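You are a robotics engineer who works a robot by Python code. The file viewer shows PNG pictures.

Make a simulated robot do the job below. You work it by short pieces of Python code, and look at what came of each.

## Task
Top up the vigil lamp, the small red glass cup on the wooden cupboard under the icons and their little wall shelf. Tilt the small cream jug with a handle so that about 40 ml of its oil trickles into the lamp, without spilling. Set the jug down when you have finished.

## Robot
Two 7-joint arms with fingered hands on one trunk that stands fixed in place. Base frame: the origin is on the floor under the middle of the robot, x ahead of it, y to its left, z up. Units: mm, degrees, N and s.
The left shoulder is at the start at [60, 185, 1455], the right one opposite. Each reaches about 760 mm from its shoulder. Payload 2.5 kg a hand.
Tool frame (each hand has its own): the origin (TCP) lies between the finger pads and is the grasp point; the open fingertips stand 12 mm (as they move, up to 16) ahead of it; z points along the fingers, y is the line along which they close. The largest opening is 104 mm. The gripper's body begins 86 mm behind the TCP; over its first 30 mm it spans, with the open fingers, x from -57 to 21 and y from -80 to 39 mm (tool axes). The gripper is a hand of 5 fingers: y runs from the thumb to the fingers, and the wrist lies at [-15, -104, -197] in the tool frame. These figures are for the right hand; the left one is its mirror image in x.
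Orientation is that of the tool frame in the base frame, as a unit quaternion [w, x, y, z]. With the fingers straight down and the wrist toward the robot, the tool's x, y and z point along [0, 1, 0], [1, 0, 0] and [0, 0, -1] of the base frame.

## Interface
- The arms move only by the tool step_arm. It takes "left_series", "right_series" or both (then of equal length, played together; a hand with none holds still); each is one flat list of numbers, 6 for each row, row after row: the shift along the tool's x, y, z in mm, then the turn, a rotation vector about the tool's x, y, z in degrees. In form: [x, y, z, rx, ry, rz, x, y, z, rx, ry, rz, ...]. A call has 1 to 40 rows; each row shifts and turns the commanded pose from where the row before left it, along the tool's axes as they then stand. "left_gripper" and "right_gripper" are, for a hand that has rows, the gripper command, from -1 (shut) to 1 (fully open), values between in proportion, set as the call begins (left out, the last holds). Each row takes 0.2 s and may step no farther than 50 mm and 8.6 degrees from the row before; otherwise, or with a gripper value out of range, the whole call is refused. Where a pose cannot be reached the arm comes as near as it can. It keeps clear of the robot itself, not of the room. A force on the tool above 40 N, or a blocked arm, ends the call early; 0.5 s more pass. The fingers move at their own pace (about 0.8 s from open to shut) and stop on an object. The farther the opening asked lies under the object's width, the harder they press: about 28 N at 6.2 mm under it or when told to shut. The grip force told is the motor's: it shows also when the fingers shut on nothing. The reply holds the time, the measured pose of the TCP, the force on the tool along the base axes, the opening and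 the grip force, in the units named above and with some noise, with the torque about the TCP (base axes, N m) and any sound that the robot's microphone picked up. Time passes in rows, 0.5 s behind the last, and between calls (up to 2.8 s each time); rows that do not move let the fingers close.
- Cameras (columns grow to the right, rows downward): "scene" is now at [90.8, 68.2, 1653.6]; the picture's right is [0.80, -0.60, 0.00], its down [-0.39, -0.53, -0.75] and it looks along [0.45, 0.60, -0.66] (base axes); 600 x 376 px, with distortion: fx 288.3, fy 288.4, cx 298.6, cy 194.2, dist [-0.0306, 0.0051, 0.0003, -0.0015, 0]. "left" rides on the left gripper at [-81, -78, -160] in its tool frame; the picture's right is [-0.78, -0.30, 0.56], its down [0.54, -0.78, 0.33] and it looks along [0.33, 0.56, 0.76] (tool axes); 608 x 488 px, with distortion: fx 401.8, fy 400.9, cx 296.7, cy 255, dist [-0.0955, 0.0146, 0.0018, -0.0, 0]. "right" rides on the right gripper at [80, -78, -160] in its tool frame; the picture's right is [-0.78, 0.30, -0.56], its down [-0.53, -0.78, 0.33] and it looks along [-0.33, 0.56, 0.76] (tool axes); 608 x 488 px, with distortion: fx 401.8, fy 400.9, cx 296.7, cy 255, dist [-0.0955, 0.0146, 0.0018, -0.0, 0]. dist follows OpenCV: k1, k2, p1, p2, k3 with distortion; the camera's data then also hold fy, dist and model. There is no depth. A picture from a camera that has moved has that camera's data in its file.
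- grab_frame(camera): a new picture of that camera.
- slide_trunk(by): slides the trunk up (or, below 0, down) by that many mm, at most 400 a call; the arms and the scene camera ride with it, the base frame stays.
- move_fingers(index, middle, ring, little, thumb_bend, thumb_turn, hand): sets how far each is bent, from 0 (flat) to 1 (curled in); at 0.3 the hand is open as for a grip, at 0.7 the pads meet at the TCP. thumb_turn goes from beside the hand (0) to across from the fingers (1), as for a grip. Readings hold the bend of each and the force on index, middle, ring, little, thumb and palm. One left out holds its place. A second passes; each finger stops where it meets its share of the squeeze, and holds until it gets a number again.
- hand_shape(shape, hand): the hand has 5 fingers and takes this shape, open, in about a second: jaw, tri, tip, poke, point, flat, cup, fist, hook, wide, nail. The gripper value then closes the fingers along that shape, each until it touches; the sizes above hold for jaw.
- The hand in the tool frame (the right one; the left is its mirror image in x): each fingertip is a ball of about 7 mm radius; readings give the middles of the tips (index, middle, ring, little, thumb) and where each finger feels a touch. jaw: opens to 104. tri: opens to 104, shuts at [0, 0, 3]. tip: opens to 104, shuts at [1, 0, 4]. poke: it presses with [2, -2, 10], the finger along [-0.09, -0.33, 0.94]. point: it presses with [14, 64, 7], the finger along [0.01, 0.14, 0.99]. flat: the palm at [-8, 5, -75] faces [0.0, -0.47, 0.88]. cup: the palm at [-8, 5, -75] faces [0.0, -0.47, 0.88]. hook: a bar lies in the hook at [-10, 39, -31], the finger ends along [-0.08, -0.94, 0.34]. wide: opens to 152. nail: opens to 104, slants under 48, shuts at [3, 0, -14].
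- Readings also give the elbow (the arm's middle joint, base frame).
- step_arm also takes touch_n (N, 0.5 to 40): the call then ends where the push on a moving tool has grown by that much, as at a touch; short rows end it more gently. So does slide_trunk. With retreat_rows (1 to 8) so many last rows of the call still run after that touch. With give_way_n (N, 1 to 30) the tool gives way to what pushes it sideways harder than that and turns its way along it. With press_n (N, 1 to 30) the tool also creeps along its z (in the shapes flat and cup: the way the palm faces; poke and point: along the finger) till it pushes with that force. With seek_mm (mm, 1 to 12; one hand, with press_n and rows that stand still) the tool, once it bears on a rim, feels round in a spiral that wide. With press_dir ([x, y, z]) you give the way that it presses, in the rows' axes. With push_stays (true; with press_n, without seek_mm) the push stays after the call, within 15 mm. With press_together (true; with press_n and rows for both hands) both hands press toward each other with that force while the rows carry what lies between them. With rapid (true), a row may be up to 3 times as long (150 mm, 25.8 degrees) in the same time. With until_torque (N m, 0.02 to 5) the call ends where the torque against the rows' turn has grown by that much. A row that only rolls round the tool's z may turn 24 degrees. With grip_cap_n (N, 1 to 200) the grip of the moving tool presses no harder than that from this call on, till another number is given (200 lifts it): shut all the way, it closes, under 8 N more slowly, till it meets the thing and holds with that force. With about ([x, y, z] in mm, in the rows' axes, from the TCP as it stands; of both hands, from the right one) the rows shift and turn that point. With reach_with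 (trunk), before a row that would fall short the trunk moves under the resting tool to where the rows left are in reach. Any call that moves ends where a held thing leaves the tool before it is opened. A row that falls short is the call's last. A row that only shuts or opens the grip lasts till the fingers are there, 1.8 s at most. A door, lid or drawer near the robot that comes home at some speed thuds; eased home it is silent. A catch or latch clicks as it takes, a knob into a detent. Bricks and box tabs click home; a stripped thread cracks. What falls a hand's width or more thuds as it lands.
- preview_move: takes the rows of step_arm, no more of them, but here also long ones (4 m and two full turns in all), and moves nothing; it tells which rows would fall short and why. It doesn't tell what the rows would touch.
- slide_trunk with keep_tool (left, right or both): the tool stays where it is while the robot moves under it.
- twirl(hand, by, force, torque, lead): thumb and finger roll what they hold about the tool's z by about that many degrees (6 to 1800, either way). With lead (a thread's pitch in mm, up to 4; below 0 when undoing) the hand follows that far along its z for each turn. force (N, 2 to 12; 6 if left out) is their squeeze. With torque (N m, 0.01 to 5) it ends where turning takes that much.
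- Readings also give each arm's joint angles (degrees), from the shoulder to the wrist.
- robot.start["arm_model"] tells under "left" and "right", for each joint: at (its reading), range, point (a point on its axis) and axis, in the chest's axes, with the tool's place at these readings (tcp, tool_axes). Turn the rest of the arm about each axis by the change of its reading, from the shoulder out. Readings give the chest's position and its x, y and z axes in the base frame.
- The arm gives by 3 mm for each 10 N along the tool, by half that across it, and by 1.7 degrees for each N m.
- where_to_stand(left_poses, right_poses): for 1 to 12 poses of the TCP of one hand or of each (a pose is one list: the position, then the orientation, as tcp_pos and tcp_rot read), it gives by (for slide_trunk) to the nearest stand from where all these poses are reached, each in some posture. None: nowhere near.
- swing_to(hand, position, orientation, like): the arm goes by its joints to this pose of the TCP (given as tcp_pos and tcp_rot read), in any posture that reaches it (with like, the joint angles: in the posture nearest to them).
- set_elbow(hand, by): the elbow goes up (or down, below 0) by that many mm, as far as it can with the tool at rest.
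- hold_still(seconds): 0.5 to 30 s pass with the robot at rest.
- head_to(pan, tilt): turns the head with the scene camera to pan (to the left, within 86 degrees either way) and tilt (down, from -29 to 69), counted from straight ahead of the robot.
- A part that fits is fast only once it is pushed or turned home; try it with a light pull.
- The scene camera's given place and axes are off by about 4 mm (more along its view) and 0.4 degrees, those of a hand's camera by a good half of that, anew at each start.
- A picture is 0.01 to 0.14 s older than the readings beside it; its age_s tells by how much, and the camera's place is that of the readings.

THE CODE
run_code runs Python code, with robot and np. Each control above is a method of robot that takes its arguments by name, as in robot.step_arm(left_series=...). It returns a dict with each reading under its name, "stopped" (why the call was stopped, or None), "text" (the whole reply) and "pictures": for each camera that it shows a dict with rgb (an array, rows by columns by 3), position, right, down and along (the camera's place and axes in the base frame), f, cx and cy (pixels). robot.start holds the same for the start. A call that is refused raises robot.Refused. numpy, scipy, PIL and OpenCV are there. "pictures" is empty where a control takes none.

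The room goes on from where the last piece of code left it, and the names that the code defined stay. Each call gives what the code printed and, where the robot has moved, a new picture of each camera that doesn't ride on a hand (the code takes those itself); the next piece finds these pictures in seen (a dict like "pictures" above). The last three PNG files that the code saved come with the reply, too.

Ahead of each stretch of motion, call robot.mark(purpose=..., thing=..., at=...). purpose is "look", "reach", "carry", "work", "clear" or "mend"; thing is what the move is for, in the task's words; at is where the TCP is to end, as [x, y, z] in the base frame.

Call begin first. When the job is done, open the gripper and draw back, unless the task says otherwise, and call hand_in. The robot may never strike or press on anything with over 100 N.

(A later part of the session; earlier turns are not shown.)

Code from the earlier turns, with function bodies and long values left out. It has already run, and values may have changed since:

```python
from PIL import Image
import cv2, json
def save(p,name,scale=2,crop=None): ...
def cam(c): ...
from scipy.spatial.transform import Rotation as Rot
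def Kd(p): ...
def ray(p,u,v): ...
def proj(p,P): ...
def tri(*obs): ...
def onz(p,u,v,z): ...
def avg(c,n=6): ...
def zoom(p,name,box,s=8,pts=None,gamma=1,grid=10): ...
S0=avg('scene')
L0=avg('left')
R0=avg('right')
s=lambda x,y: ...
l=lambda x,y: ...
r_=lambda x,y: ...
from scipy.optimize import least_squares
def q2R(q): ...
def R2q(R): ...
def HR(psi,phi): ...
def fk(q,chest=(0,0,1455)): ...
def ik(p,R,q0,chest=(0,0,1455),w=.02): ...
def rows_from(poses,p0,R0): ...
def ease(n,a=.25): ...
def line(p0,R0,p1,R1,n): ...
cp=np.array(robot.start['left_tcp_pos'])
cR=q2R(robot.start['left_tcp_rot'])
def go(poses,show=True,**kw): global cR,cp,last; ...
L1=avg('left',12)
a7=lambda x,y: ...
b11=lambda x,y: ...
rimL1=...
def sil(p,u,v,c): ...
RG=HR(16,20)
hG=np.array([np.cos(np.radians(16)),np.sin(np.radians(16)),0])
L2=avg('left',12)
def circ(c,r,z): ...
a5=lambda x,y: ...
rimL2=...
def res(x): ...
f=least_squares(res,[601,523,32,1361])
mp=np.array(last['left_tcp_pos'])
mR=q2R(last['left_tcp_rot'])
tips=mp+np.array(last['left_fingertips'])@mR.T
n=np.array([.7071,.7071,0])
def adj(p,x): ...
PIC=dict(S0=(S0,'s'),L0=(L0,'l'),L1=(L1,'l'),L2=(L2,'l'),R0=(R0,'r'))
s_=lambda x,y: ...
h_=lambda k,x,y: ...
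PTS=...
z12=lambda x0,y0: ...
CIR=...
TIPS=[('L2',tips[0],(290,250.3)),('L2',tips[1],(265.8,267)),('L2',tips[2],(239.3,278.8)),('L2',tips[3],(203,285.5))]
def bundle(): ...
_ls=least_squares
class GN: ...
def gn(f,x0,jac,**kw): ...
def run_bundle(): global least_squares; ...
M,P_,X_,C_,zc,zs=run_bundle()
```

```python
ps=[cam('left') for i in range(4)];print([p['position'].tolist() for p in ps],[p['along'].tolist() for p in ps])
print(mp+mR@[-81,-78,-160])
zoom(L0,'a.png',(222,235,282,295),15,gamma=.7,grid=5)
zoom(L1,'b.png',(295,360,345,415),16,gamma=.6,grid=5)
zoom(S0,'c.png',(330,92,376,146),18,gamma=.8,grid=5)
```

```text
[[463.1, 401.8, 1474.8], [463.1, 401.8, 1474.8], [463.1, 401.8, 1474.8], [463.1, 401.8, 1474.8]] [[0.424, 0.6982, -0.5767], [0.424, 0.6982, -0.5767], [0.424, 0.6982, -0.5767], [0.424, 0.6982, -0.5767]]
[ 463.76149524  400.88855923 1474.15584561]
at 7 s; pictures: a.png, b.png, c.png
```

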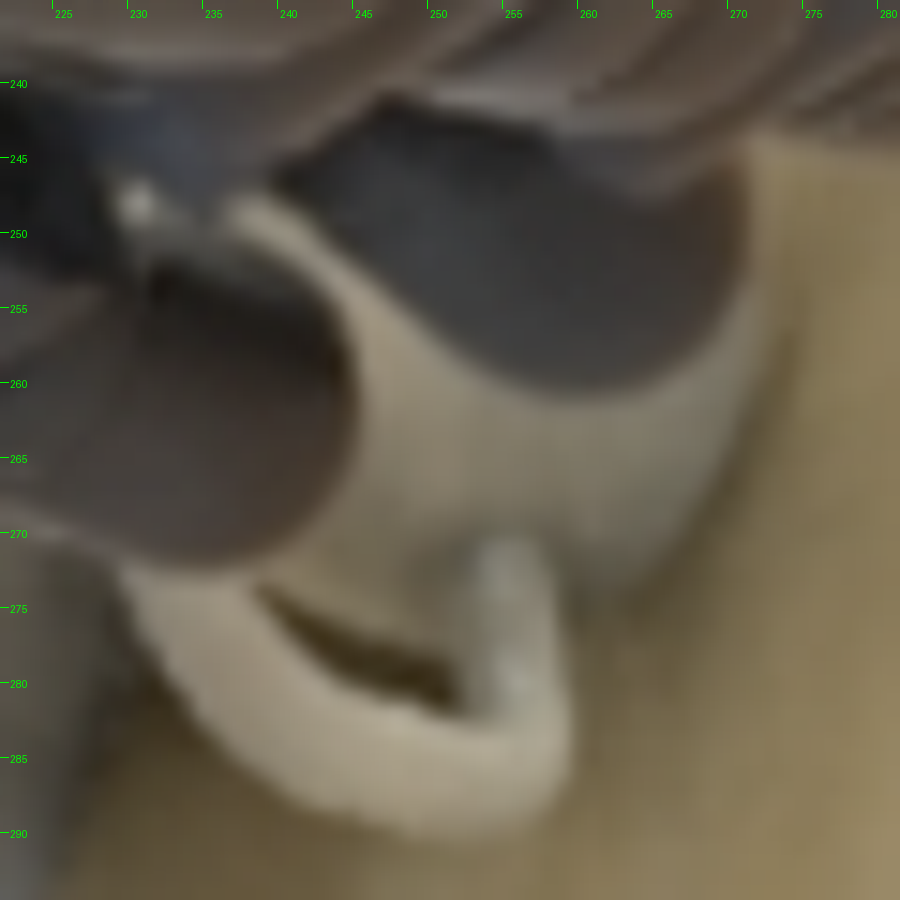

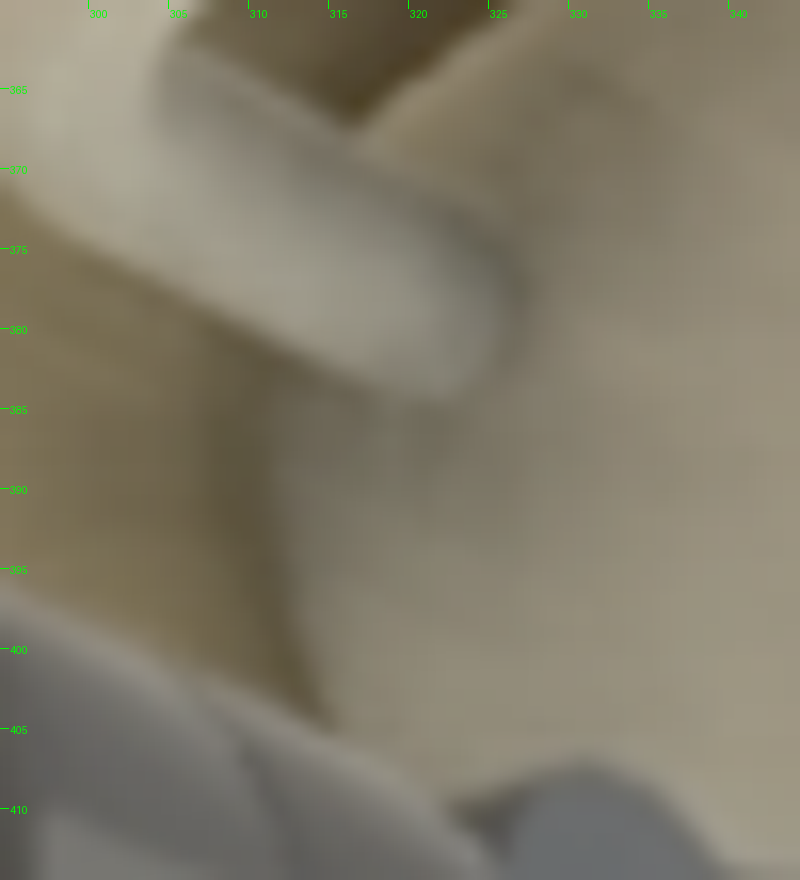

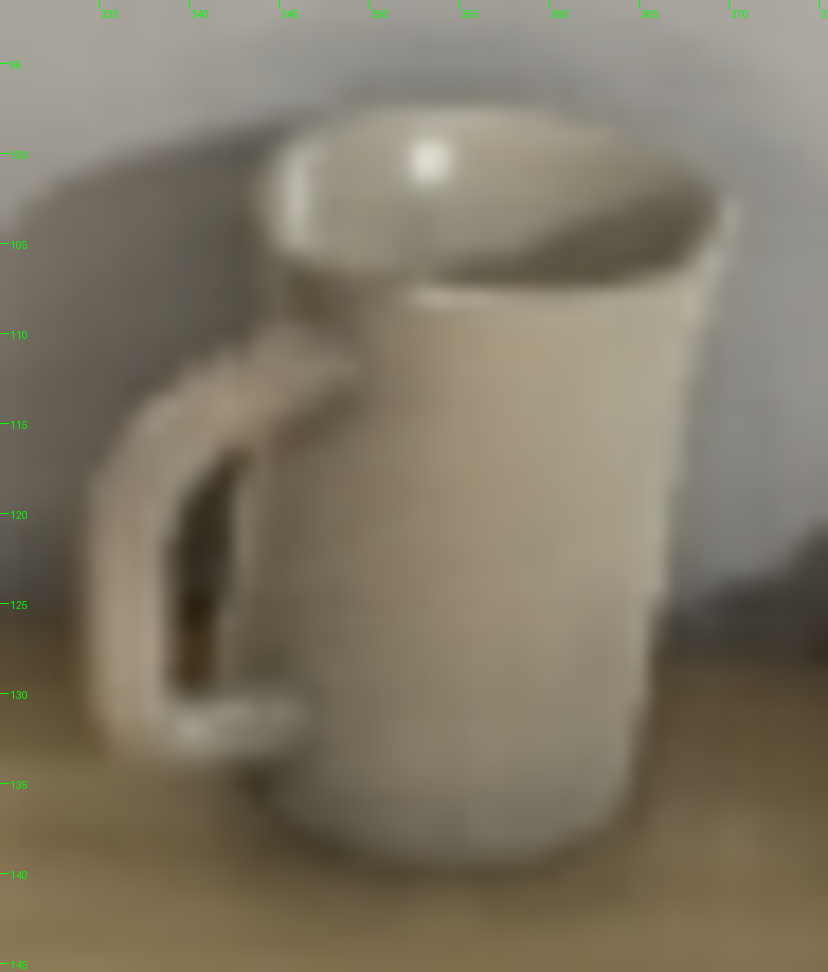

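```python
Z=lambda x0,y0,s:(lambda x,y:(x0+x/s-.5,y0+y/s-.5))
zl0=Z(222,235,15);zl1=Z(295,360,16);zs0=Z(330,92,18)
FOOT=[('L0',[zl0(*t) for t in [(765,330),(748,410),(715,490),(670,555),(620,600)]]),('L1',[zl1(*t) for t in [(275,470),(288,570),(312,670),(332,725)]]),
      ('S0',[zs0(*t) for t in [(275,810),(340,845),(420,864),(500,864),(570,850),(620,815)]])]
SIDE=[('L0',[zl0(*t) for t in [(300,608),(370,637),(440,660)]]),
 ('L1',[a7(*t) for t in [(580,942),(700,865),(790,810),(880,755),(262,510),(350,440),(445,372),(570,280)]]),
 ('L2',[a5(*t) for t in [(232,578),(320,497),(398,425),(500,331),(648,891),(735,834),(820,775)]]),
 ('S0',[zs0(*t) for t in [(240,470),(226,570),(213,680),(686,420),(668,560),(648,700)]])]
SHF=[('L1',[(497/2,907/2),(540/2,970/2)]),('L2',[(60/2,470/2)][:0]),('L0',[(549/2,700/2)][:0])]
def bundle2():
    keys=list(PIC);pk=list(PTS);ck=list(CIR)
    x0=np.r_[M['s'],M['l'],M['r'],np.zeros(6*len(keys)),np.ravel([X_[a] if a in X_ else tri(*[(PIC[k][0],u,v) for k,u,v in PTS[a]])[0] for a in pk]),np.ravel([C_[k] for k in ck]),zc,zs,30,29,1.5]
    def un(x):
        m=dict(s=x[0:6],l=x[6:12],r=x[12:18]);i=18;P={}
        for k in keys: P[k]=adj(PIC[k][0],m[PIC[k][1]]+x[i:i+6]);i+=6
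        X=dict(zip(pk,x[i:i+3*len(pk)].reshape(-1,3)));i+=3*len(pk)
        C=dict(zip(ck,x[i:i+4*len(ck)].reshape(-1,4)))
        return m,P,X,C,x[-5],x[-4],x[-3:]
    tt=np.radians(np.arange(0,361,2))
    def cres(p,c,pts,sg=1.):
        e=proj(p,np.c_[c[0]+c[3]*np.cos(tt),c[1]+c[3]*np.sin(tt),np.full(len(tt),c[2])])
        return [cv2.pointPolygonTest(e.astype(np.float32),(float(u),float(v)),True)/sg for u,v in pts]
    def f(x):
        m,P,X,C,zc,zs,(rb,rn,dz)=un(x);o=[m['s']/[.3,.3,.3,3,3,5],m['l']/[.2,.2,.2,2,2,3],m['r']/[.2,.2,.2,2,2,3],x[18:18+6*len(keys)]/np.tile([.07,.07,.07,.4,.4,.4],len(keys)),[(dz-1.5)/1.2]]
        for a in pk:
            for k,u,v in PTS[a]: o.append((proj(P[k],X[a])[0]-[u,v])/(1.5 if a[0]=='h' or a=='cFL' else .8))
            if a in('cBR','cFR','cFL'): o.append([(X[a][2]-zc)/.5])
            if a in('sFR','sFL','sBL','sBR'): o.append([(X[a][2]-zs)/.5])
        for k,T,uv in TIPS: o.append((proj(P[k],T)[0]-uv)/1.5)
        for a in ck:
            for k,pts in CIR[a]: o.append(cres(P[k],C[a],pts,1.3 if a=='jug' else .8))
        c=C['jug']
        for k,pts in FOOT: o.append(cres(P[k],[c[0],c[1],zs+dz,rb-.5],pts,1.2))
        for k,pts in SIDE:
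            for u,v in pts:
                O,r=ray(P[k],u,v);t=np.dot((c[:2]-O[:2]),r[:2])/np.dot(r[:2],r[:2]);Xx=O+t*r
                o.append([(np.linalg.norm(Xx[:2]-c[:2])-(rb+(rn-rb)*(Xx[2]-zs)/70))/t*P[k]['f']/.8])
        return np.concatenate([np.ravel(a) for a in o])
    E=np.eye(len(x0))*.02
    r=gn(f,x0,lambda x:np.stack([(f(x+e)-f(x-e))/.04 for e in E],1))
    print('rms',r.fun.std());sd=np.sqrt(np.diag(np.linalg.inv(r.jac.T@r.jac)));print('sd',sd[-5-4*len(ck):].round(1))
    return un(r.x)
M,P_,X_,C_,zc,zs,body=bundle2()
print({k:v.round(2) for k,v in M.items()});print({k:v.round(1) for k,v in C_.items()},zc,zs,body)
for k,v in X_.items(): print(k,v.round(1),round(v@n,1),[ (proj(P_[a],v)[0]-[u,w]).round(1).tolist() for a,u,w in PTS[k]])
print([round(onz(P_['L2'],x/2,y/2,zs)@n,1) for x,y in [(355,346),(738,798),(845,935)]],C_['jug'][:3]@n)
```

```text
rms 0.40690683652103893
sd [1.8 1.9 1.9 0.4 2.7 1.5 6.9 0.5 8.4 2.4 0.4 0.4 1.1]
{'s': array([ 0.18, -0.12,  0.04, -0.65, -0.8 ,  4.36]), 'l': array([ 0.09,  0.05, -0.  ,  0.29,  1.81,  0.58]), 'r': array([-0.02,  0.04,  0.04,  0.09,  0.41,  1.59])}
{'jug': array([ 597.3,  518.5, 1364.7,   31.7]), 'lamp': array([474.2, 250.6, 974.6,  37.5])} 910.6058834431216 1279.7424618447317 [30.35667629 28.77413587  1.96899997]
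cBR [872.4 286.7 910.6] 819.6 [[-0.1, -0.2], [0.3, 0.0], [0.0, -0.1]]
cFR [609.1  20.6 910.6] 445.3 [[0.4, 0.2], [-0.1, -0.1], [-0.4, -0.0]]
cFL [199.2 425.2 910.6] 441.5 [[3.9, 0.8], [-0.7, 1.3]]
sFR [ 759.6  235.6 1279.8] 703.7 [[0.1, 0.6], [-0.8, -0.0], [-0.0, 0.3]]
sFL [ 405.5  584.2 1279.7] 699.8 [[-0.0, -0.4], [-0.0, 0.0]]
sBL [ 496.1  676.  1279.7] 828.9 [[0.4, -1.2], [-0.2, -0.0]]
sBR [ 850.9  324.7 1279.7] 831.3 [[-0.4, -0.6], [0.3, -0.2]]
sFRb [ 759.4  233.6 1261.2] 702.1 [[-0.5, 0.1], [0.2, -0.1], [0.2, -0.2]]
cdR [ 742.8  319.8 1052.1] 751.4 [[0.2, 0.0], [-0.5, -0.3], [-0.2, 0.4]]
cdL [ 490.4  570.5 1051.8] 750.2 [[-0.2, -0.0], [0.0, -0.1]]
bBL [ 674.9  466.8 1330.4] 807.3 [[0.6, -0.6], [-0.9, 0.3], [-0.4, 0.4], [0.1, -0.0]]
bFR [ 709.5  293.4 1334.2] 709.2 [[0.0, -0.0], [0.0, 0.0]]
icon [ 749.9  418.5 1548.3] 826.2 [[-0.2, 0.1], [-0.0, -0.1]]
snf [702.2 179.7 911.7] 623.6 [[-0.3, -0.2], [0.6, 0.4], [0.3, -0.5]]
spin [ 904.8 -108.6  877.8] 563.0 [[0.3, -0.2], [-0.0, 0.5], [0.2, 0.1]]
hlow [ 567.5  517.3 1298. ] 767.0 [[0.4, 0.2], [0.6, -0.1], [0.1, -0.4]]
htop [ 568.1  519.1 1350.5] 768.8 [[-0.2, -0.2], [0.2, -0.4], [-0.1, 0.3]]
[np.float64(829.0), np.float64(831.3), np.float64(827.7)] 789.0271997908748
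at 7 s; pictures: none, as the robot has not moved
```

```python
J=np.array([597.5,518.7,1279.7]);G=J+[0,0,52]-1.5*hG
robot.mark(purpose='reach',thing='small cream jug',at=G.round().tolist())
r=go(line(cp,cR,G,RG,8),touch_n=4)
print(r['left_finger forces'],r['left_fingertips'])
L3=avg('left',10)
save(L3,'l.png',2)
cj=C_['jug']
mp=np.array(last['left_tcp_pos']);mR=q2R(last['left_tcp_rot']);tips3=mp+np.array(last['left_fingertips'])@mR.T
zoom(L3,'a.png',(190,200,430,440),4,pts=proj(adj(L3,M['l']),np.r_[circ(cj,cj[3],cj[2]),tips3]),gamma=.8)
```

```text
t 9.1 stopped None pos [ 597.   517.2 1331.2] err [ 0.9 -1.1 -0.5] [-0.1  0.3 -0.2]
 F [1.0, -0.1, -0.3] M [0.02, -0.02, -0.02] w 76.0 grip 0.1 q [38.7, 48.8, -22.1, 81.2, -11.3, -69.5, 143.2]
[0.1, 0.1, 0.0, 0.0, 0.0, 0.0] [[-5.6, 46.0, 3.9], [10.8, 45.5, 3.7], [26.8, 46.0, 0.6], [42.2, 47.7, -13.5], [-0.1, -46.2, 3.6]]
at 9 s; pictures: scene, l.png, a.png
```

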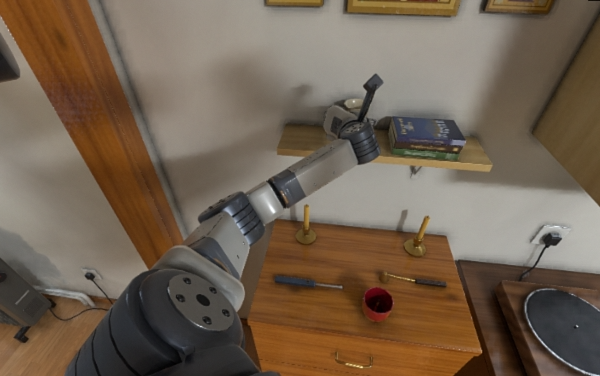

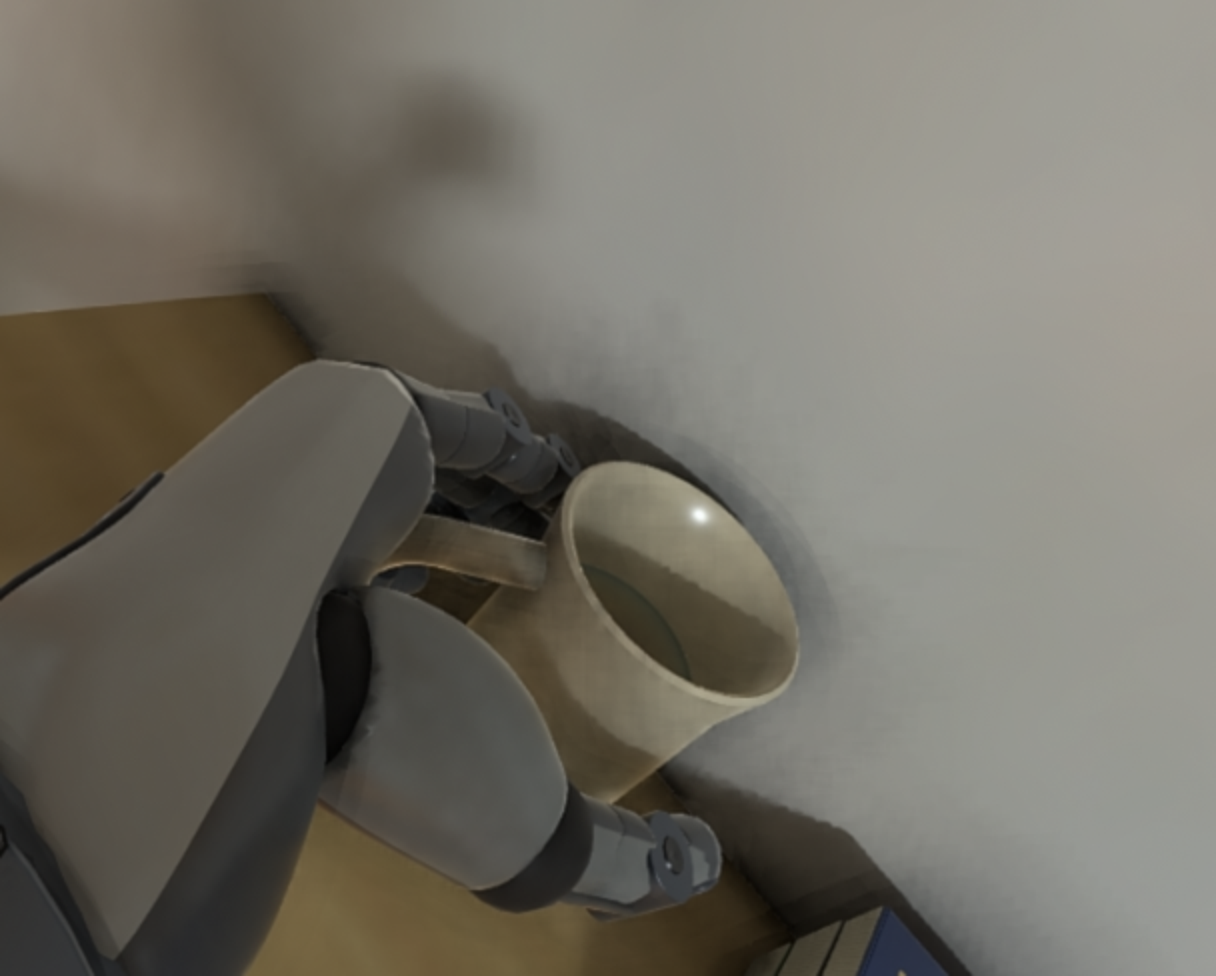

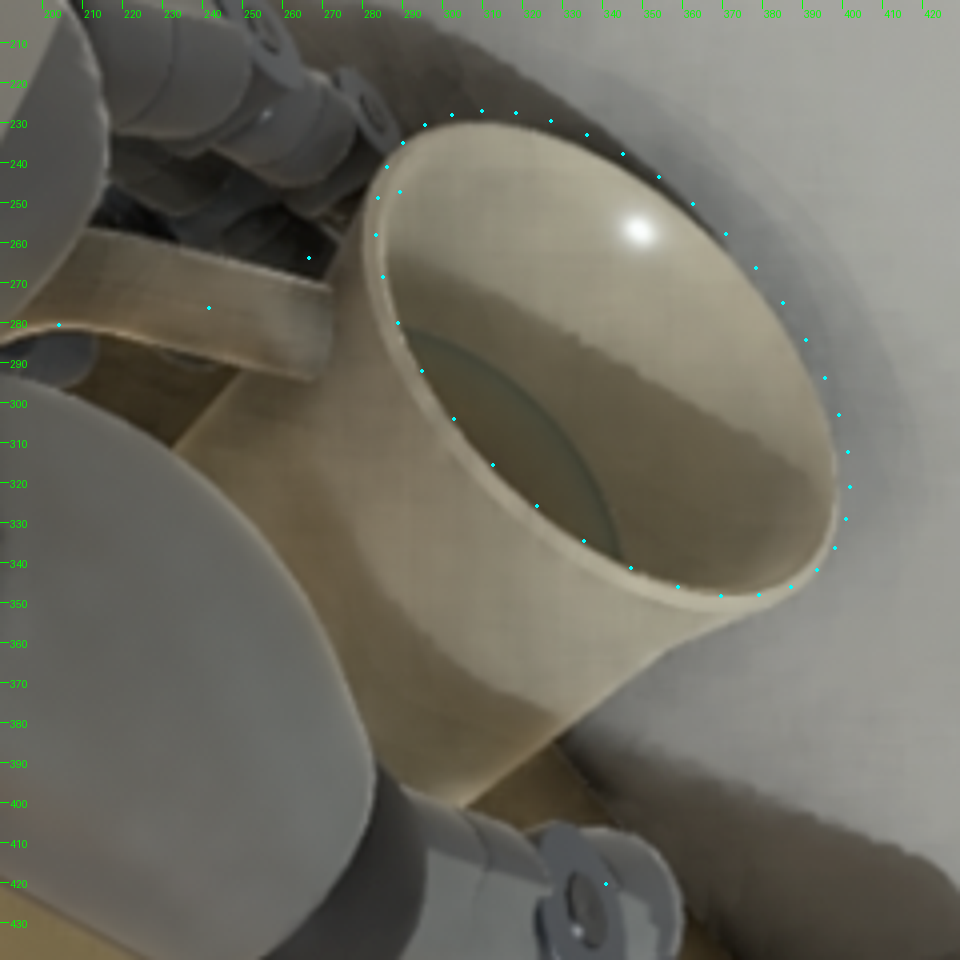

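```python
r=go([(cp,cR)]*4,left_gripper=-1,grip_cap_n=20)
print(r['text'])
L4=avg('left',10)
save(L4,'l.png',2)
```

```text
t 11.0 stopped None pos [ 597.   517.1 1331.6] err [ 0.9 -1.2 -0.1] [-0.1  0.3 -0.1]
 F [0.1, 0.2, 0.3] M [0.06, 0.03, 0.01] w 47.5 grip 20.2 q [38.7, 48.8, -22.2, 81.2, -11.4, -69.5, 143.2]
t: 11.0
left_tcp_pos: [597.0, 517.1, 1331.6]
left_tcp_rot: [0.566, -0.114, 0.813, 0.079]
left_wrist_force: [0.1, 0.2, 0.3]
left_mean force: [-0.05, 0.22, 0.06]
left_moment: [0.06, 0.03, 0.01]
left_width: 47.5
left_grip_force: 20.2
left_shape: jaw
left_bend: [0.51, 0.5, 0.51, 0.56, 0.55, 1.0]
left_finger forces: [10.4, 6.2, 2.8, 0.0, 19.3, 0.0]
left_fingertips: [[-6.5, 31.4, 4.3], [11.6, 32.8, 4.3], [27.8, 32.2, -0.4], [42.3, 27.4, -12.5], [-1.5, -33.1, 3.7]]
left_touch: [[-4.8, 27.0, 3.0], [11.1, 28.8, 3.5], [25.9, 27.3, 0.6], -, [-1.1, -27.6, 2.4]]
left_joint angles: [38.7, 48.8, -22.2, 81.2, -11.4, -69.5, 143.2]
left_elbow: [191.3, 381.7, 1323.3]
right_tcp_pos: [442.0, 24.9, 1477.5]
right_tcp_rot: [-0.001, 0.707, 0.707, 0.0]
right_wrist_force: [-0.6, 0.2, -0.5]
right_mean force: [-0.07, 0.03, -0.04]
right_moment: [0.0, -0.02, 0.02]
right_width: 103.7
right_grip_force: 0.1
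right_shape: jaw
right_bend: [0.3, 0.3, 0.3, 0.3, 0.3, 0.97]
right_finger forces: [0.0, 0.0, 0.0, 0.0, 0.1, 0.0]
right_fingertips: [[6.2, 58.2, 2.7], [-11.1, 59.5, 3.8], [-28.3, 59.4, 0.3], [-42.9, 56.3, -19.8], [-0.7, -58.4, 1.9]]
right_joint angles: [117.8, 13.7, -76.8, 89.7, -99.2, 100.9, -105.9]
right_elbow: [292.9, -232.4, 1583.7]
left joints allow a turn about the tool's z of: [100.0, -180.0]
trunk travel left (down, up): [-850.0, 90.0]
chest position: [1.0, 0.3, 1456.4]
chest axes: [[1.0, 0.0, 0.0], [0.0, 1.0, 0.0], [0.0, 0.0, 1.0]]
head pan, tilt: [53.4, 41.3]
at 11 s; pictures: scene, l.png
```

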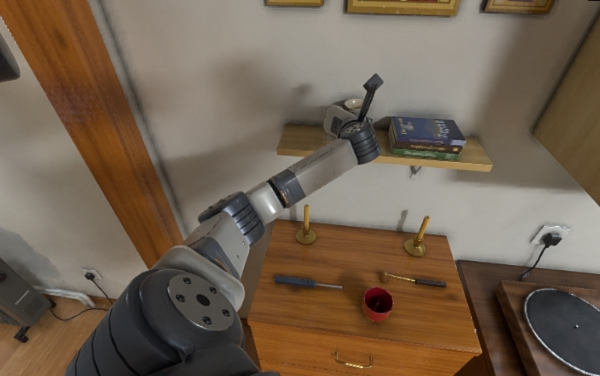

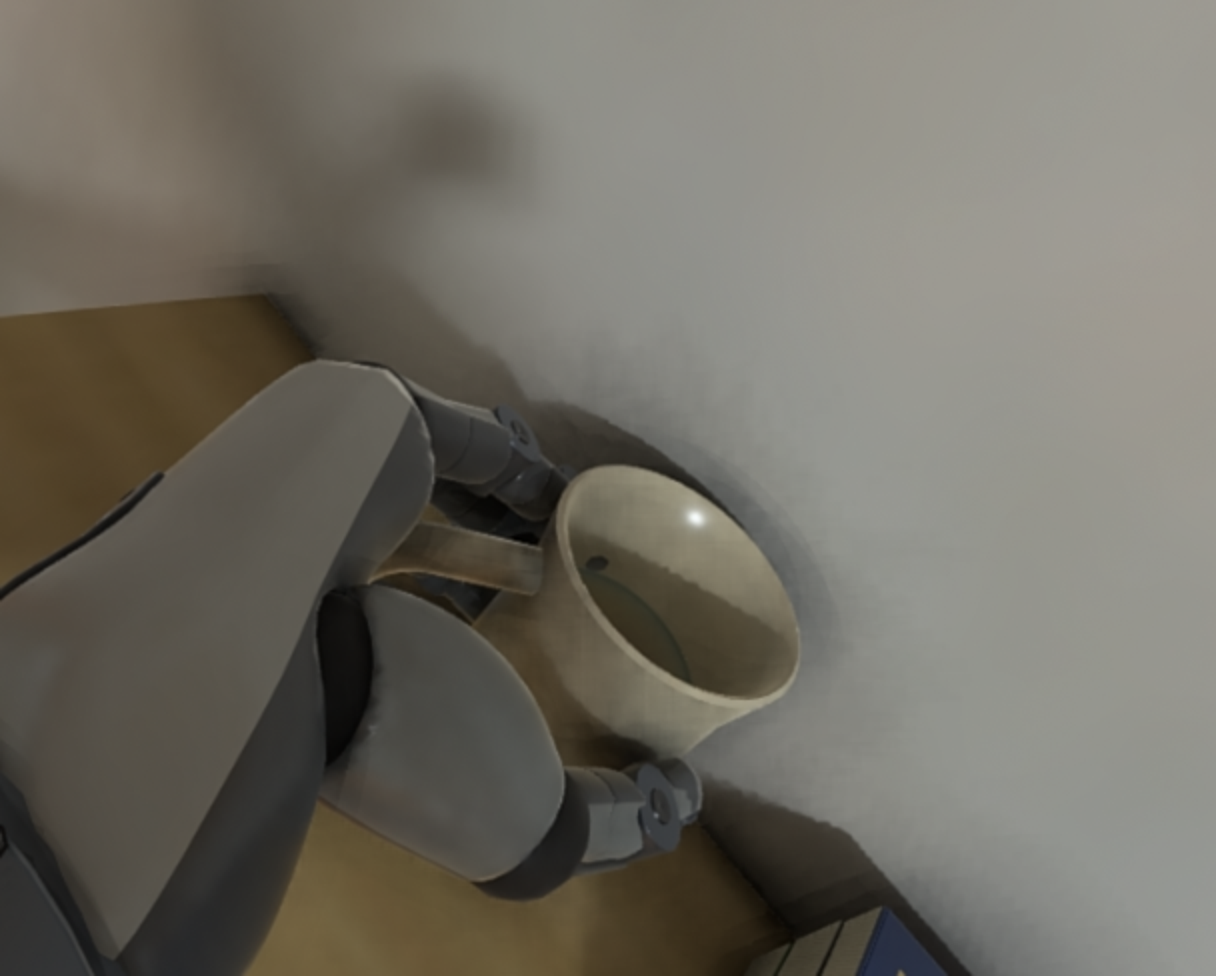

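```python
Rz=lambda a:Rot.from_euler('z',a,degrees=True).as_matrix()
Ry=lambda a:Rot.from_euler('y',a,degrees=True).as_matrix()
Gm=np.array([597.0,517.1,1331.5]);GR=q2R(last['left_tcp_rot']);Gcmd=cp.copy()
# jug frame: origin rim centre, x toward lip (opposite handle), z up
jR_t=GR.T@Rz(1);jp_t=GR.T@(np.array([597.3,517.5,1364.3])-Gm)
print(jp_t)
def tool_for(lip,psi,tilt,rl=31):
    Rj=Rz(psi)@Ry(tilt);c=lip-Rj@[rl,0,0];R=Rj@jR_t.T;return c-R@jp_t,R
LAMP=np.array([475,250.5,970.])
q0=np.array(last['left_joint angles'])
for dz in (0,-150):
  for psi in (-75,-60,-45,-30,-15):
    q=q0.copy();out=[]
    for tilt,hh in ((0,130),(25,80),(45,35),(55,25),(65,20)):
        P,Q=tool_for(LAMP+[0,0,hh],psi,tilt);q,e=ik(P,Q,q,chest=(0,0,1455+dz))
        if tilt in(0,45,65): out.append((q.round().astype(int).tolist(),round(e),fk(q,np.array((0,0,1455+dz)))[2][3].round().astype(int).tolist()))
    print(dz,psi,out)
```

```text
[-30.89832534   0.28275549 -11.01378865]
0 -75 [([-5, 47, -19, 73, -10, 24, 128], 0, [63, 377, 1264]), ([6, 55, -42, 88, -13, -21, 109], 0, [91, 399, 1292]), ([14, 52, -50, 94, -10, -45, 92], 0, [114, 389, 1286])]
0 -60 [([-17, 32, -3, 87, -19, 7, 126], 0, [14, 329, 1230]), ([-6, 42, -24, 95, -16, -38, 102], 0, [57, 359, 1248]), ([4, 38, -32, 96, -17, -60, 87], 0, [90, 342, 1236])]
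0 -45 [([-20, 23, -3, 95, -69, -13, 172], 0, [-8, 289, 1215]), ([-4, 37, -29, 98, -25, -57, 115], 0, [63, 338, 1232]), ([7, 31, -35, 94, -22, -76, 95], 0, [105, 315, 1222])]
0 -30 [([-18, 22, -15, 98, -67, -39, 172], 0, [0, 281, 1209]), ([-3, 23, -25, 96, -34, -71, 116], 0, [64, 284, 1203]), ([8, 18, -29, 89, -31, -87, 98], 0, [114, 261, 1201])]
0 -15 [([-12, 15, -22, 95, -69, -60, 172], 0, [23, 249, 1195]), ([1, 11, -23, 90, -43, -82, 120], 0, [82, 231, 1189]), ([12, 7, -23, 80, -39, -95, 103], 0, [135, 212, 1196])]
-150 -75 [([-24, 70, 0, 105, -7, 7, 147], 0, [40, 438, 1212]), ([5, 77, -32, 116, 17, -36, 97], 0, [84, 446, 1236]), ([18, 67, -38, 120, 14, -63, 79], 0, [111, 429, 1200])]
-150 -60 [([-30, 59, 6, 118, -10, -16, 144], 0, [8, 417, 1175]), ([-1, 66, -23, 123, 7, -59, 104], 0, [76, 428, 1188]), ([16, 55, -34, 122, 5, -83, 83], 0, [121, 401, 1154])]
-150 -45 [([-25, 57, -6, 128, -27, -43, 158], 0, [15, 410, 1161]), ([5, 56, -29, 126, -2, -81, 110], 0, [92, 402, 1147]), ([22, 46, -39, 120, -2, -101, 91], 0, [147, 371, 1128])]
-150 -30 [([-4, 59, -35, 131, -33, -75, 167], 0, [67, 409, 1153]), ([18, 49, -43, 125, -6, -102, 121], 0, [133, 380, 1132]), ([22, 32, -35, 115, -14, -115, 90], 0, [164, 318, 1093])]
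-150 -15 [([4, 42, -41, 128, -40, -95, 159], 0, [91, 356, 1097]), ([16, 30, -36, 118, -22, -115, 115], 0, [142, 309, 1079]), ([18, 6, -19, 106, -44, -115, 77], 0, [161, 208, 1055])]
at 11 s; pictures: none, as the robot has not moved
```

```python
from scipy.interpolate import PchipInterpolator, CubicSpline
def tool_c(c,psi,tilt):
    R=Rz(psi)@Ry(tilt)@jR_t.T;return np.array(c)-R@jp_t,R
def spline(W,nrows,a=.25):
    W=np.array(W,float);d=np.r_[0,np.cumsum(np.linalg.norm(np.diff(W*[1,1,1,1.5,1.5],axis=0),axis=1))]
    f=PchipInterpolator(d,W);return [f(min(t,1)*d[-1]) for t in ease(nrows,a)]
c0=cp+cR@jp_t
W=[[*c0,1,0],[*(c0+[-3,-3,12]),1,0],[545,468,1384,-3,0],[472,400,1372,-14,0],[428,345,1260,-27,6],[403,311,1097,-40,22]]
ws=spline(W,30)
path=[tool_c(w[:3],w[3],w[4]) for w in ws]
q=q0.copy()
for w,(P,Q) in list(zip(ws,path))[::2]+[(ws[-1],path[-1])]:
    q,e=ik(P,Q,q);print(w.round(0),round(w[:3]@n),q.round(0),round(e,1))
print(robot.preview_move(left_series=rows_from(path,cp,cR))['text'])
```

```text
[5.960e+02 5.180e+02 1.368e+03 1.000e+00 0.000e+00] 787 [ 39.  49. -22.  82. -11. -70. 142.] 0.0
[5.910e+02 5.130e+02 1.378e+03 1.000e+00 0.000e+00] 781 [ 39.  50. -21.  85. -10. -72. 141.] 0.0
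[ 575.  497. 1382.   -0.    0.] 758 [ 35.  52. -20.  93.  -8. -76. 142.] 0.0
[ 545.  468. 1384.   -3.    0.] 717 [ 27.  57. -17. 105.  -5. -81. 144.] 0.0
[ 514.  439. 1382.   -7.    0.] 674 [ 16.  62. -12. 117.  -3. -83. 147.] 0.0
[ 483.  412. 1376.  -12.    0.] 633 [  1.  65.  -2. 128.  -2. -83. 151.] 0.0
[ 463.  390. 1364.  -16.    0.] 603 [-12.  64.   6. 134.  -4. -80. 151.] 0.0
[ 448.  371. 1333.  -20.    2.] 579 [-22.  62.   9. 137.  -9. -74. 152.] 0.0
[ 436.  355. 1292.  -24.    4.] 559 [-29.  59.   6. 136. -16. -68. 154.] 0.0
[ 426.  343. 1252.  -28.    7.] 544 [-33.  57.   3. 133. -22. -62. 155.] 0.0
[ 418.  332. 1215.  -31.   10.] 531 [-35.  56.  -1. 129. -28. -57. 156.] 0.0
[ 411.  323. 1177.  -34.   13.] 519 [-34.  54.  -6. 125. -32. -53. 156.] 0.0
[ 406.  316. 1141.  -37.   17.] 511 [-32.  53. -10. 120. -35. -50. 155.] 0.0
[ 404.  313. 1116.  -39.   20.] 507 [-30.  51. -14. 116. -37. -47. 154.] 0.0
[ 403.  311. 1100.  -40.   22.] 505 [-29.  51. -15. 113. -38. -46. 153.] 0.0
[ 403.  311. 1097.  -40.   22.] 505 [-29.  50. -16. 112. -38. -46. 153.] 0.0
every row is in reach
left fingertips at the last pose, as now bent (base frame): [[413.0, 343.0, 1072.0], [404.0, 350.0, 1060.0], [391.0, 357.0, 1050.0], [373.0, 361.0, 1047.0], [381.0, 287.0, 1063.0]]
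at 11 s; pictures: scene
```

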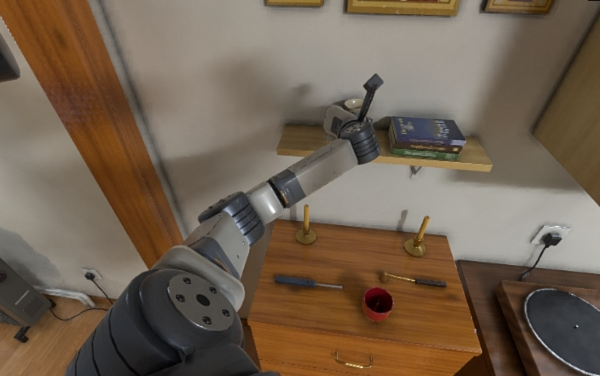

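```python
W=[[*c0,1,0],[*(c0+[-3,-3,12]),1,0],[548,466,1384,-3,0],[487,388,1372,-15,0],[445,338,1260,-28,6],[403,311,1097,-40,22]]
ws=spline(W,30);path=[tool_c(w[:3],w[3],w[4]) for w in ws]
robot.mark(purpose='carry',thing='small cream jug to the vigil lamp',at=path[-1][0].round().tolist())
r=go(path+[path[-1]]*3)
print(r['text'])
L5=avg('left',10);S5=avg('scene',6)
save(L5,'l.png',2);save(S5,'s.png',2.5)
```

```text
t 17.7 stopped None pos [ 393.3  318.6 1066.8] err [ 0.2 -0.2  0.1] [-0.2 -0.  -0.1]
 F [0.8, 0.1, -1.8] M [-0.01, -0.03, -0.03] w 47.2 grip 19.5 q [-30.6, 46.0, -11.1, 112.6, -36.8, -42.8, 147.2]
t: 17.7
left_tcp_pos: [393.3, 318.6, 1066.8]
left_tcp_rot: [0.409, 0.225, 0.883, -0.052]
left_wrist_force: [0.8, 0.1, -1.8]
left_mean force: [-0.37, 0.17, -2.08]
left_moment: [-0.01, -0.03, -0.03]
left_width: 47.2
left_grip_force: 19.5
left_shape: jaw
left_bend: [0.52, 0.5, 0.51, 0.56, 0.54, 1.0]
left_finger forces: [10.7, 6.1, 2.3, 0.0, 19.4, 0.0]
left_fingertips: [[-4.6, 30.8, 3.5], [11.6, 32.8, 4.3], [27.8, 32.2, -0.4], [42.3, 27.4, -12.5], [0.2, -33.1, 3.3]]
left_touch: [[-4.7, 26.5, 3.3], [10.9, 29.3, 3.9], [27.9, 26.8, 0.6], -, [0.3, -27.2, 1.8]]
left_joint angles: [-30.6, 46.0, -11.1, 112.6, -36.8, -42.8, 147.2]
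left_elbow: [-25.0, 375.4, 1279.9]
right_tcp_pos: [442.2, 25.0, 1477.5]
right_tcp_rot: [-0.001, 0.707, 0.707, 0.0]
right_wrist_force: [0.0, 0.4, 0.1]
right_mean force: [0.11, 0.1, 0.03]
right_moment: [0.02, 0.01, 0.01]
right_width: 103.7
right_grip_force: 0.1
right_shape: jaw
right_bend: [0.3, 0.3, 0.3, 0.3, 0.3, 0.97]
right_finger forces: [0.1, 0.0, 0.1, 0.0, 0.0, 0.0]
right_fingertips: [[6.2, 58.2, 2.7], [-11.1, 59.5, 3.8], [-28.3, 59.4, 0.3], [-42.9, 56.3, -19.8], [-0.7, -58.4, 1.9]]
right_joint angles: [117.9, 13.6, -76.7, 89.4, -99.1, 101.0, -106.1]
right_elbow: [293.3, -229.4, 1584.7]
left joints allow a turn about the tool's z of: [30.0, -140.0]
trunk travel left (down, up): [-850.0, 90.0]
chest position: [1.4, 0.2, 1454.3]
chest axes: [[1.0, 0.0, -0.0002], [0.0, 1.0, -0.0001], [0.0002, 0.0001, 1.0]]
head pan, tilt: [53.3, 41.3]
at 18 s; pictures: scene, l.png, s.png
```

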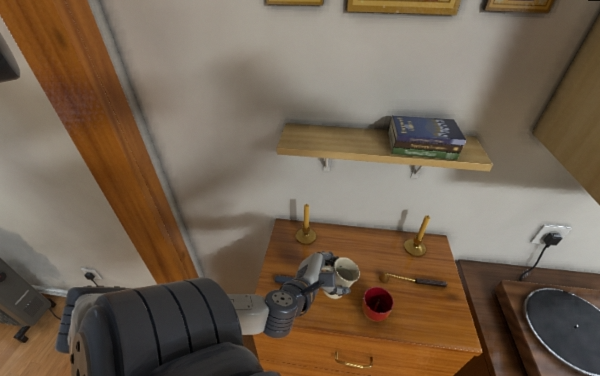

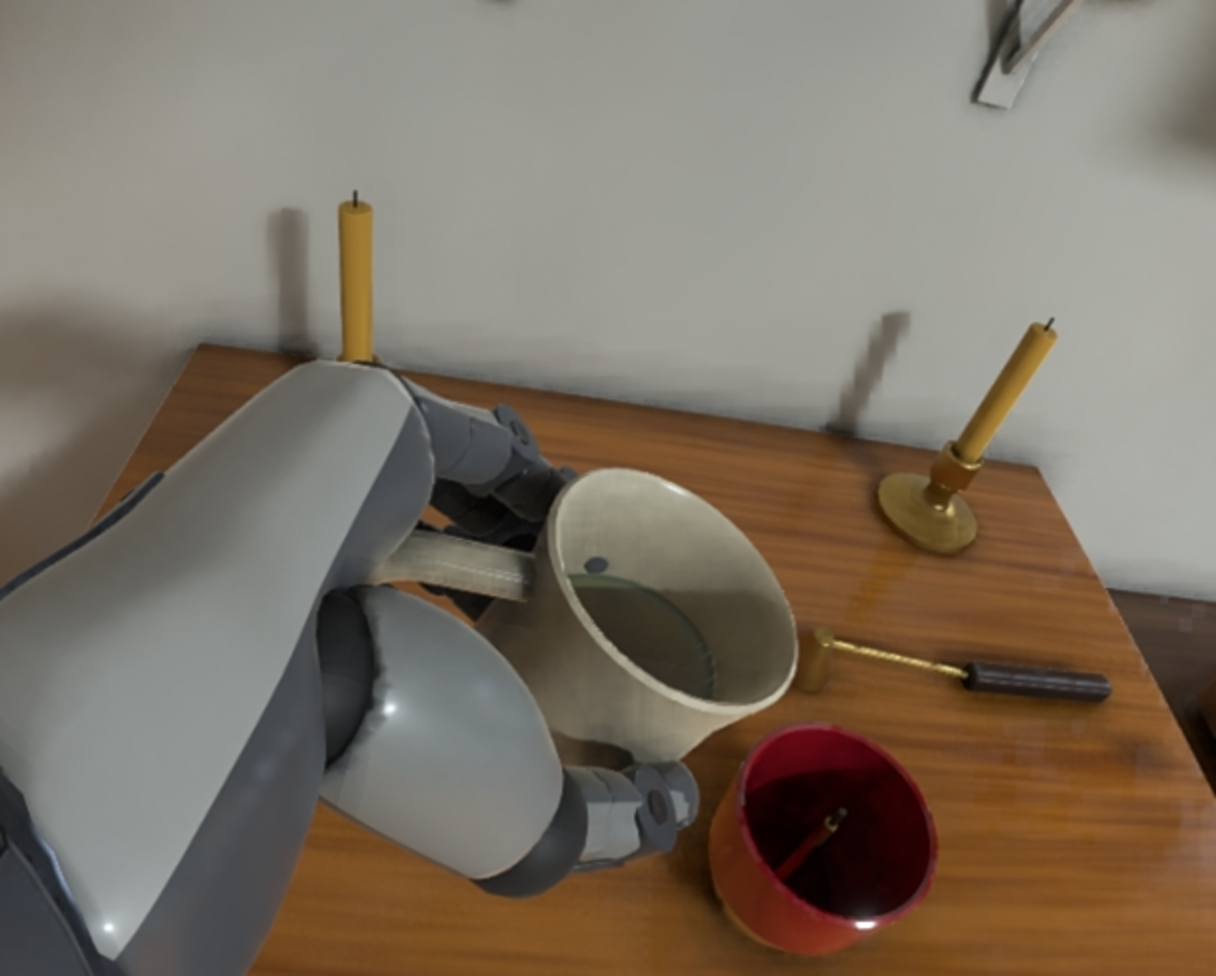

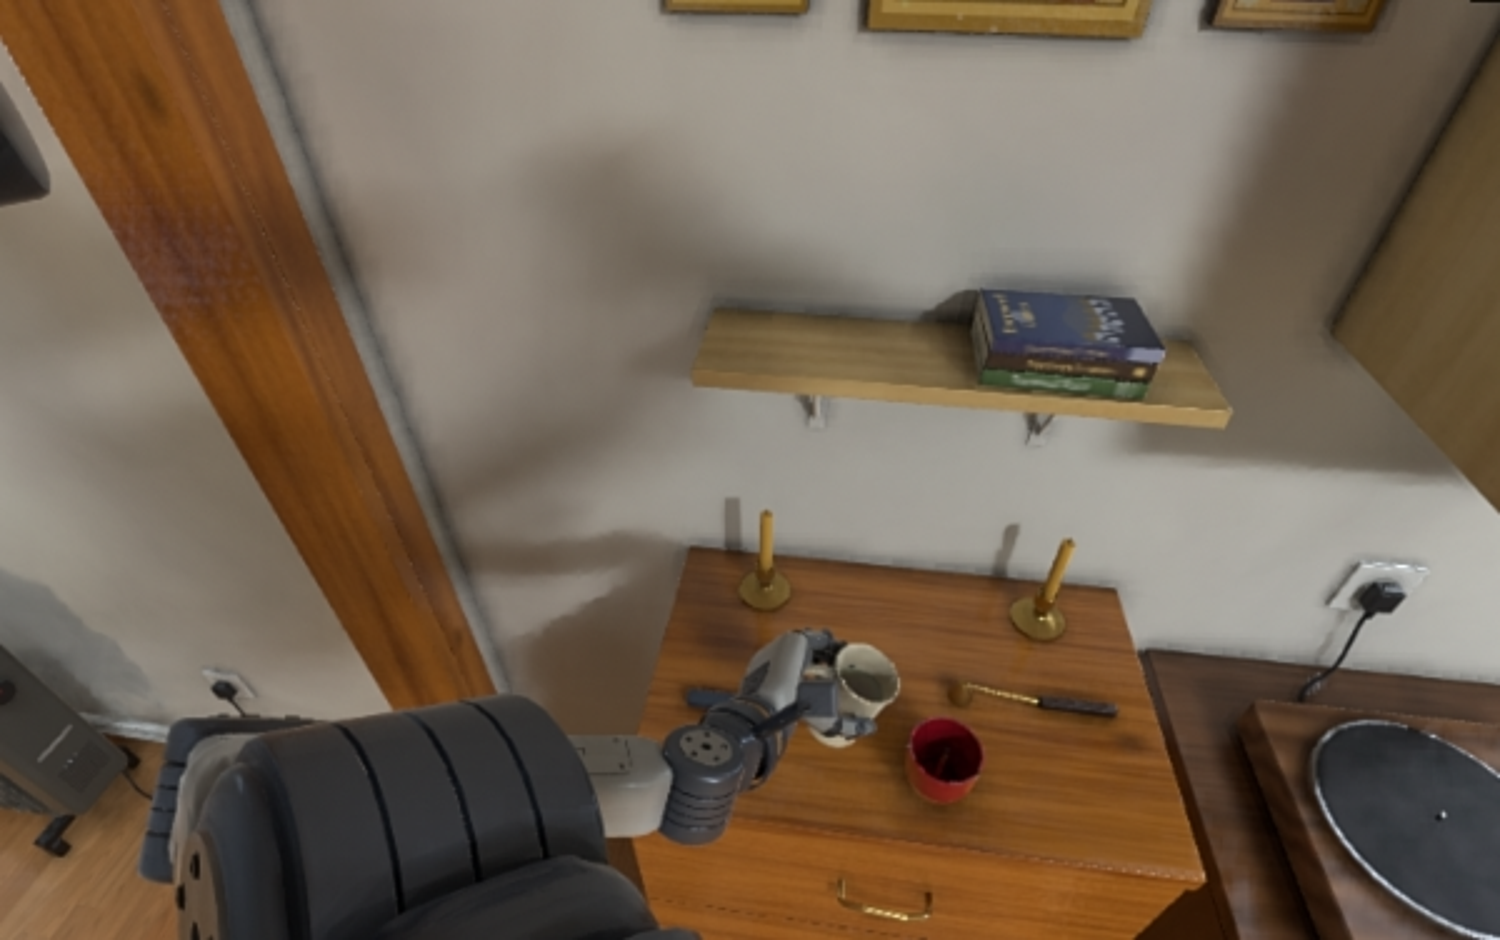

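```python
WT=[]
def weigh(sec):
    global last
    r=robot.hold_still(seconds=sec);last=r
    WT.append((r['t'],sec,r['left_mean force'],r.get('right_mean force')));print(WT[-1],[l for l in r['text'].split('\n') if 'sound' in l or 'hear' in l]);return r
r=weigh(5);r=weigh(5)
L6=avg('left',12)
zoom(L6,'a.png',(250,220,420,390),6,gamma=.9)
zoom(L6,'b.png',(345,350,480,486),8,gamma=.5)
d=np.abs(L6['rgb'].astype(int)-L5['rgb'].astype(int)).sum(2)
Image.fromarray(np.clip(d*3,0,255).astype(np.uint8)).resize((1216,976)).save('c.png')
```

```text
(22.7, 5, [-0.02, 0.09, -1.84], [0.1, 0.14, 0.0]) []
(27.7, 5, [0.01, 0.03, -1.86], [0.15, 0.01, -0.04]) []
at 28 s; pictures: scene, a.png, b.png, c.png
```

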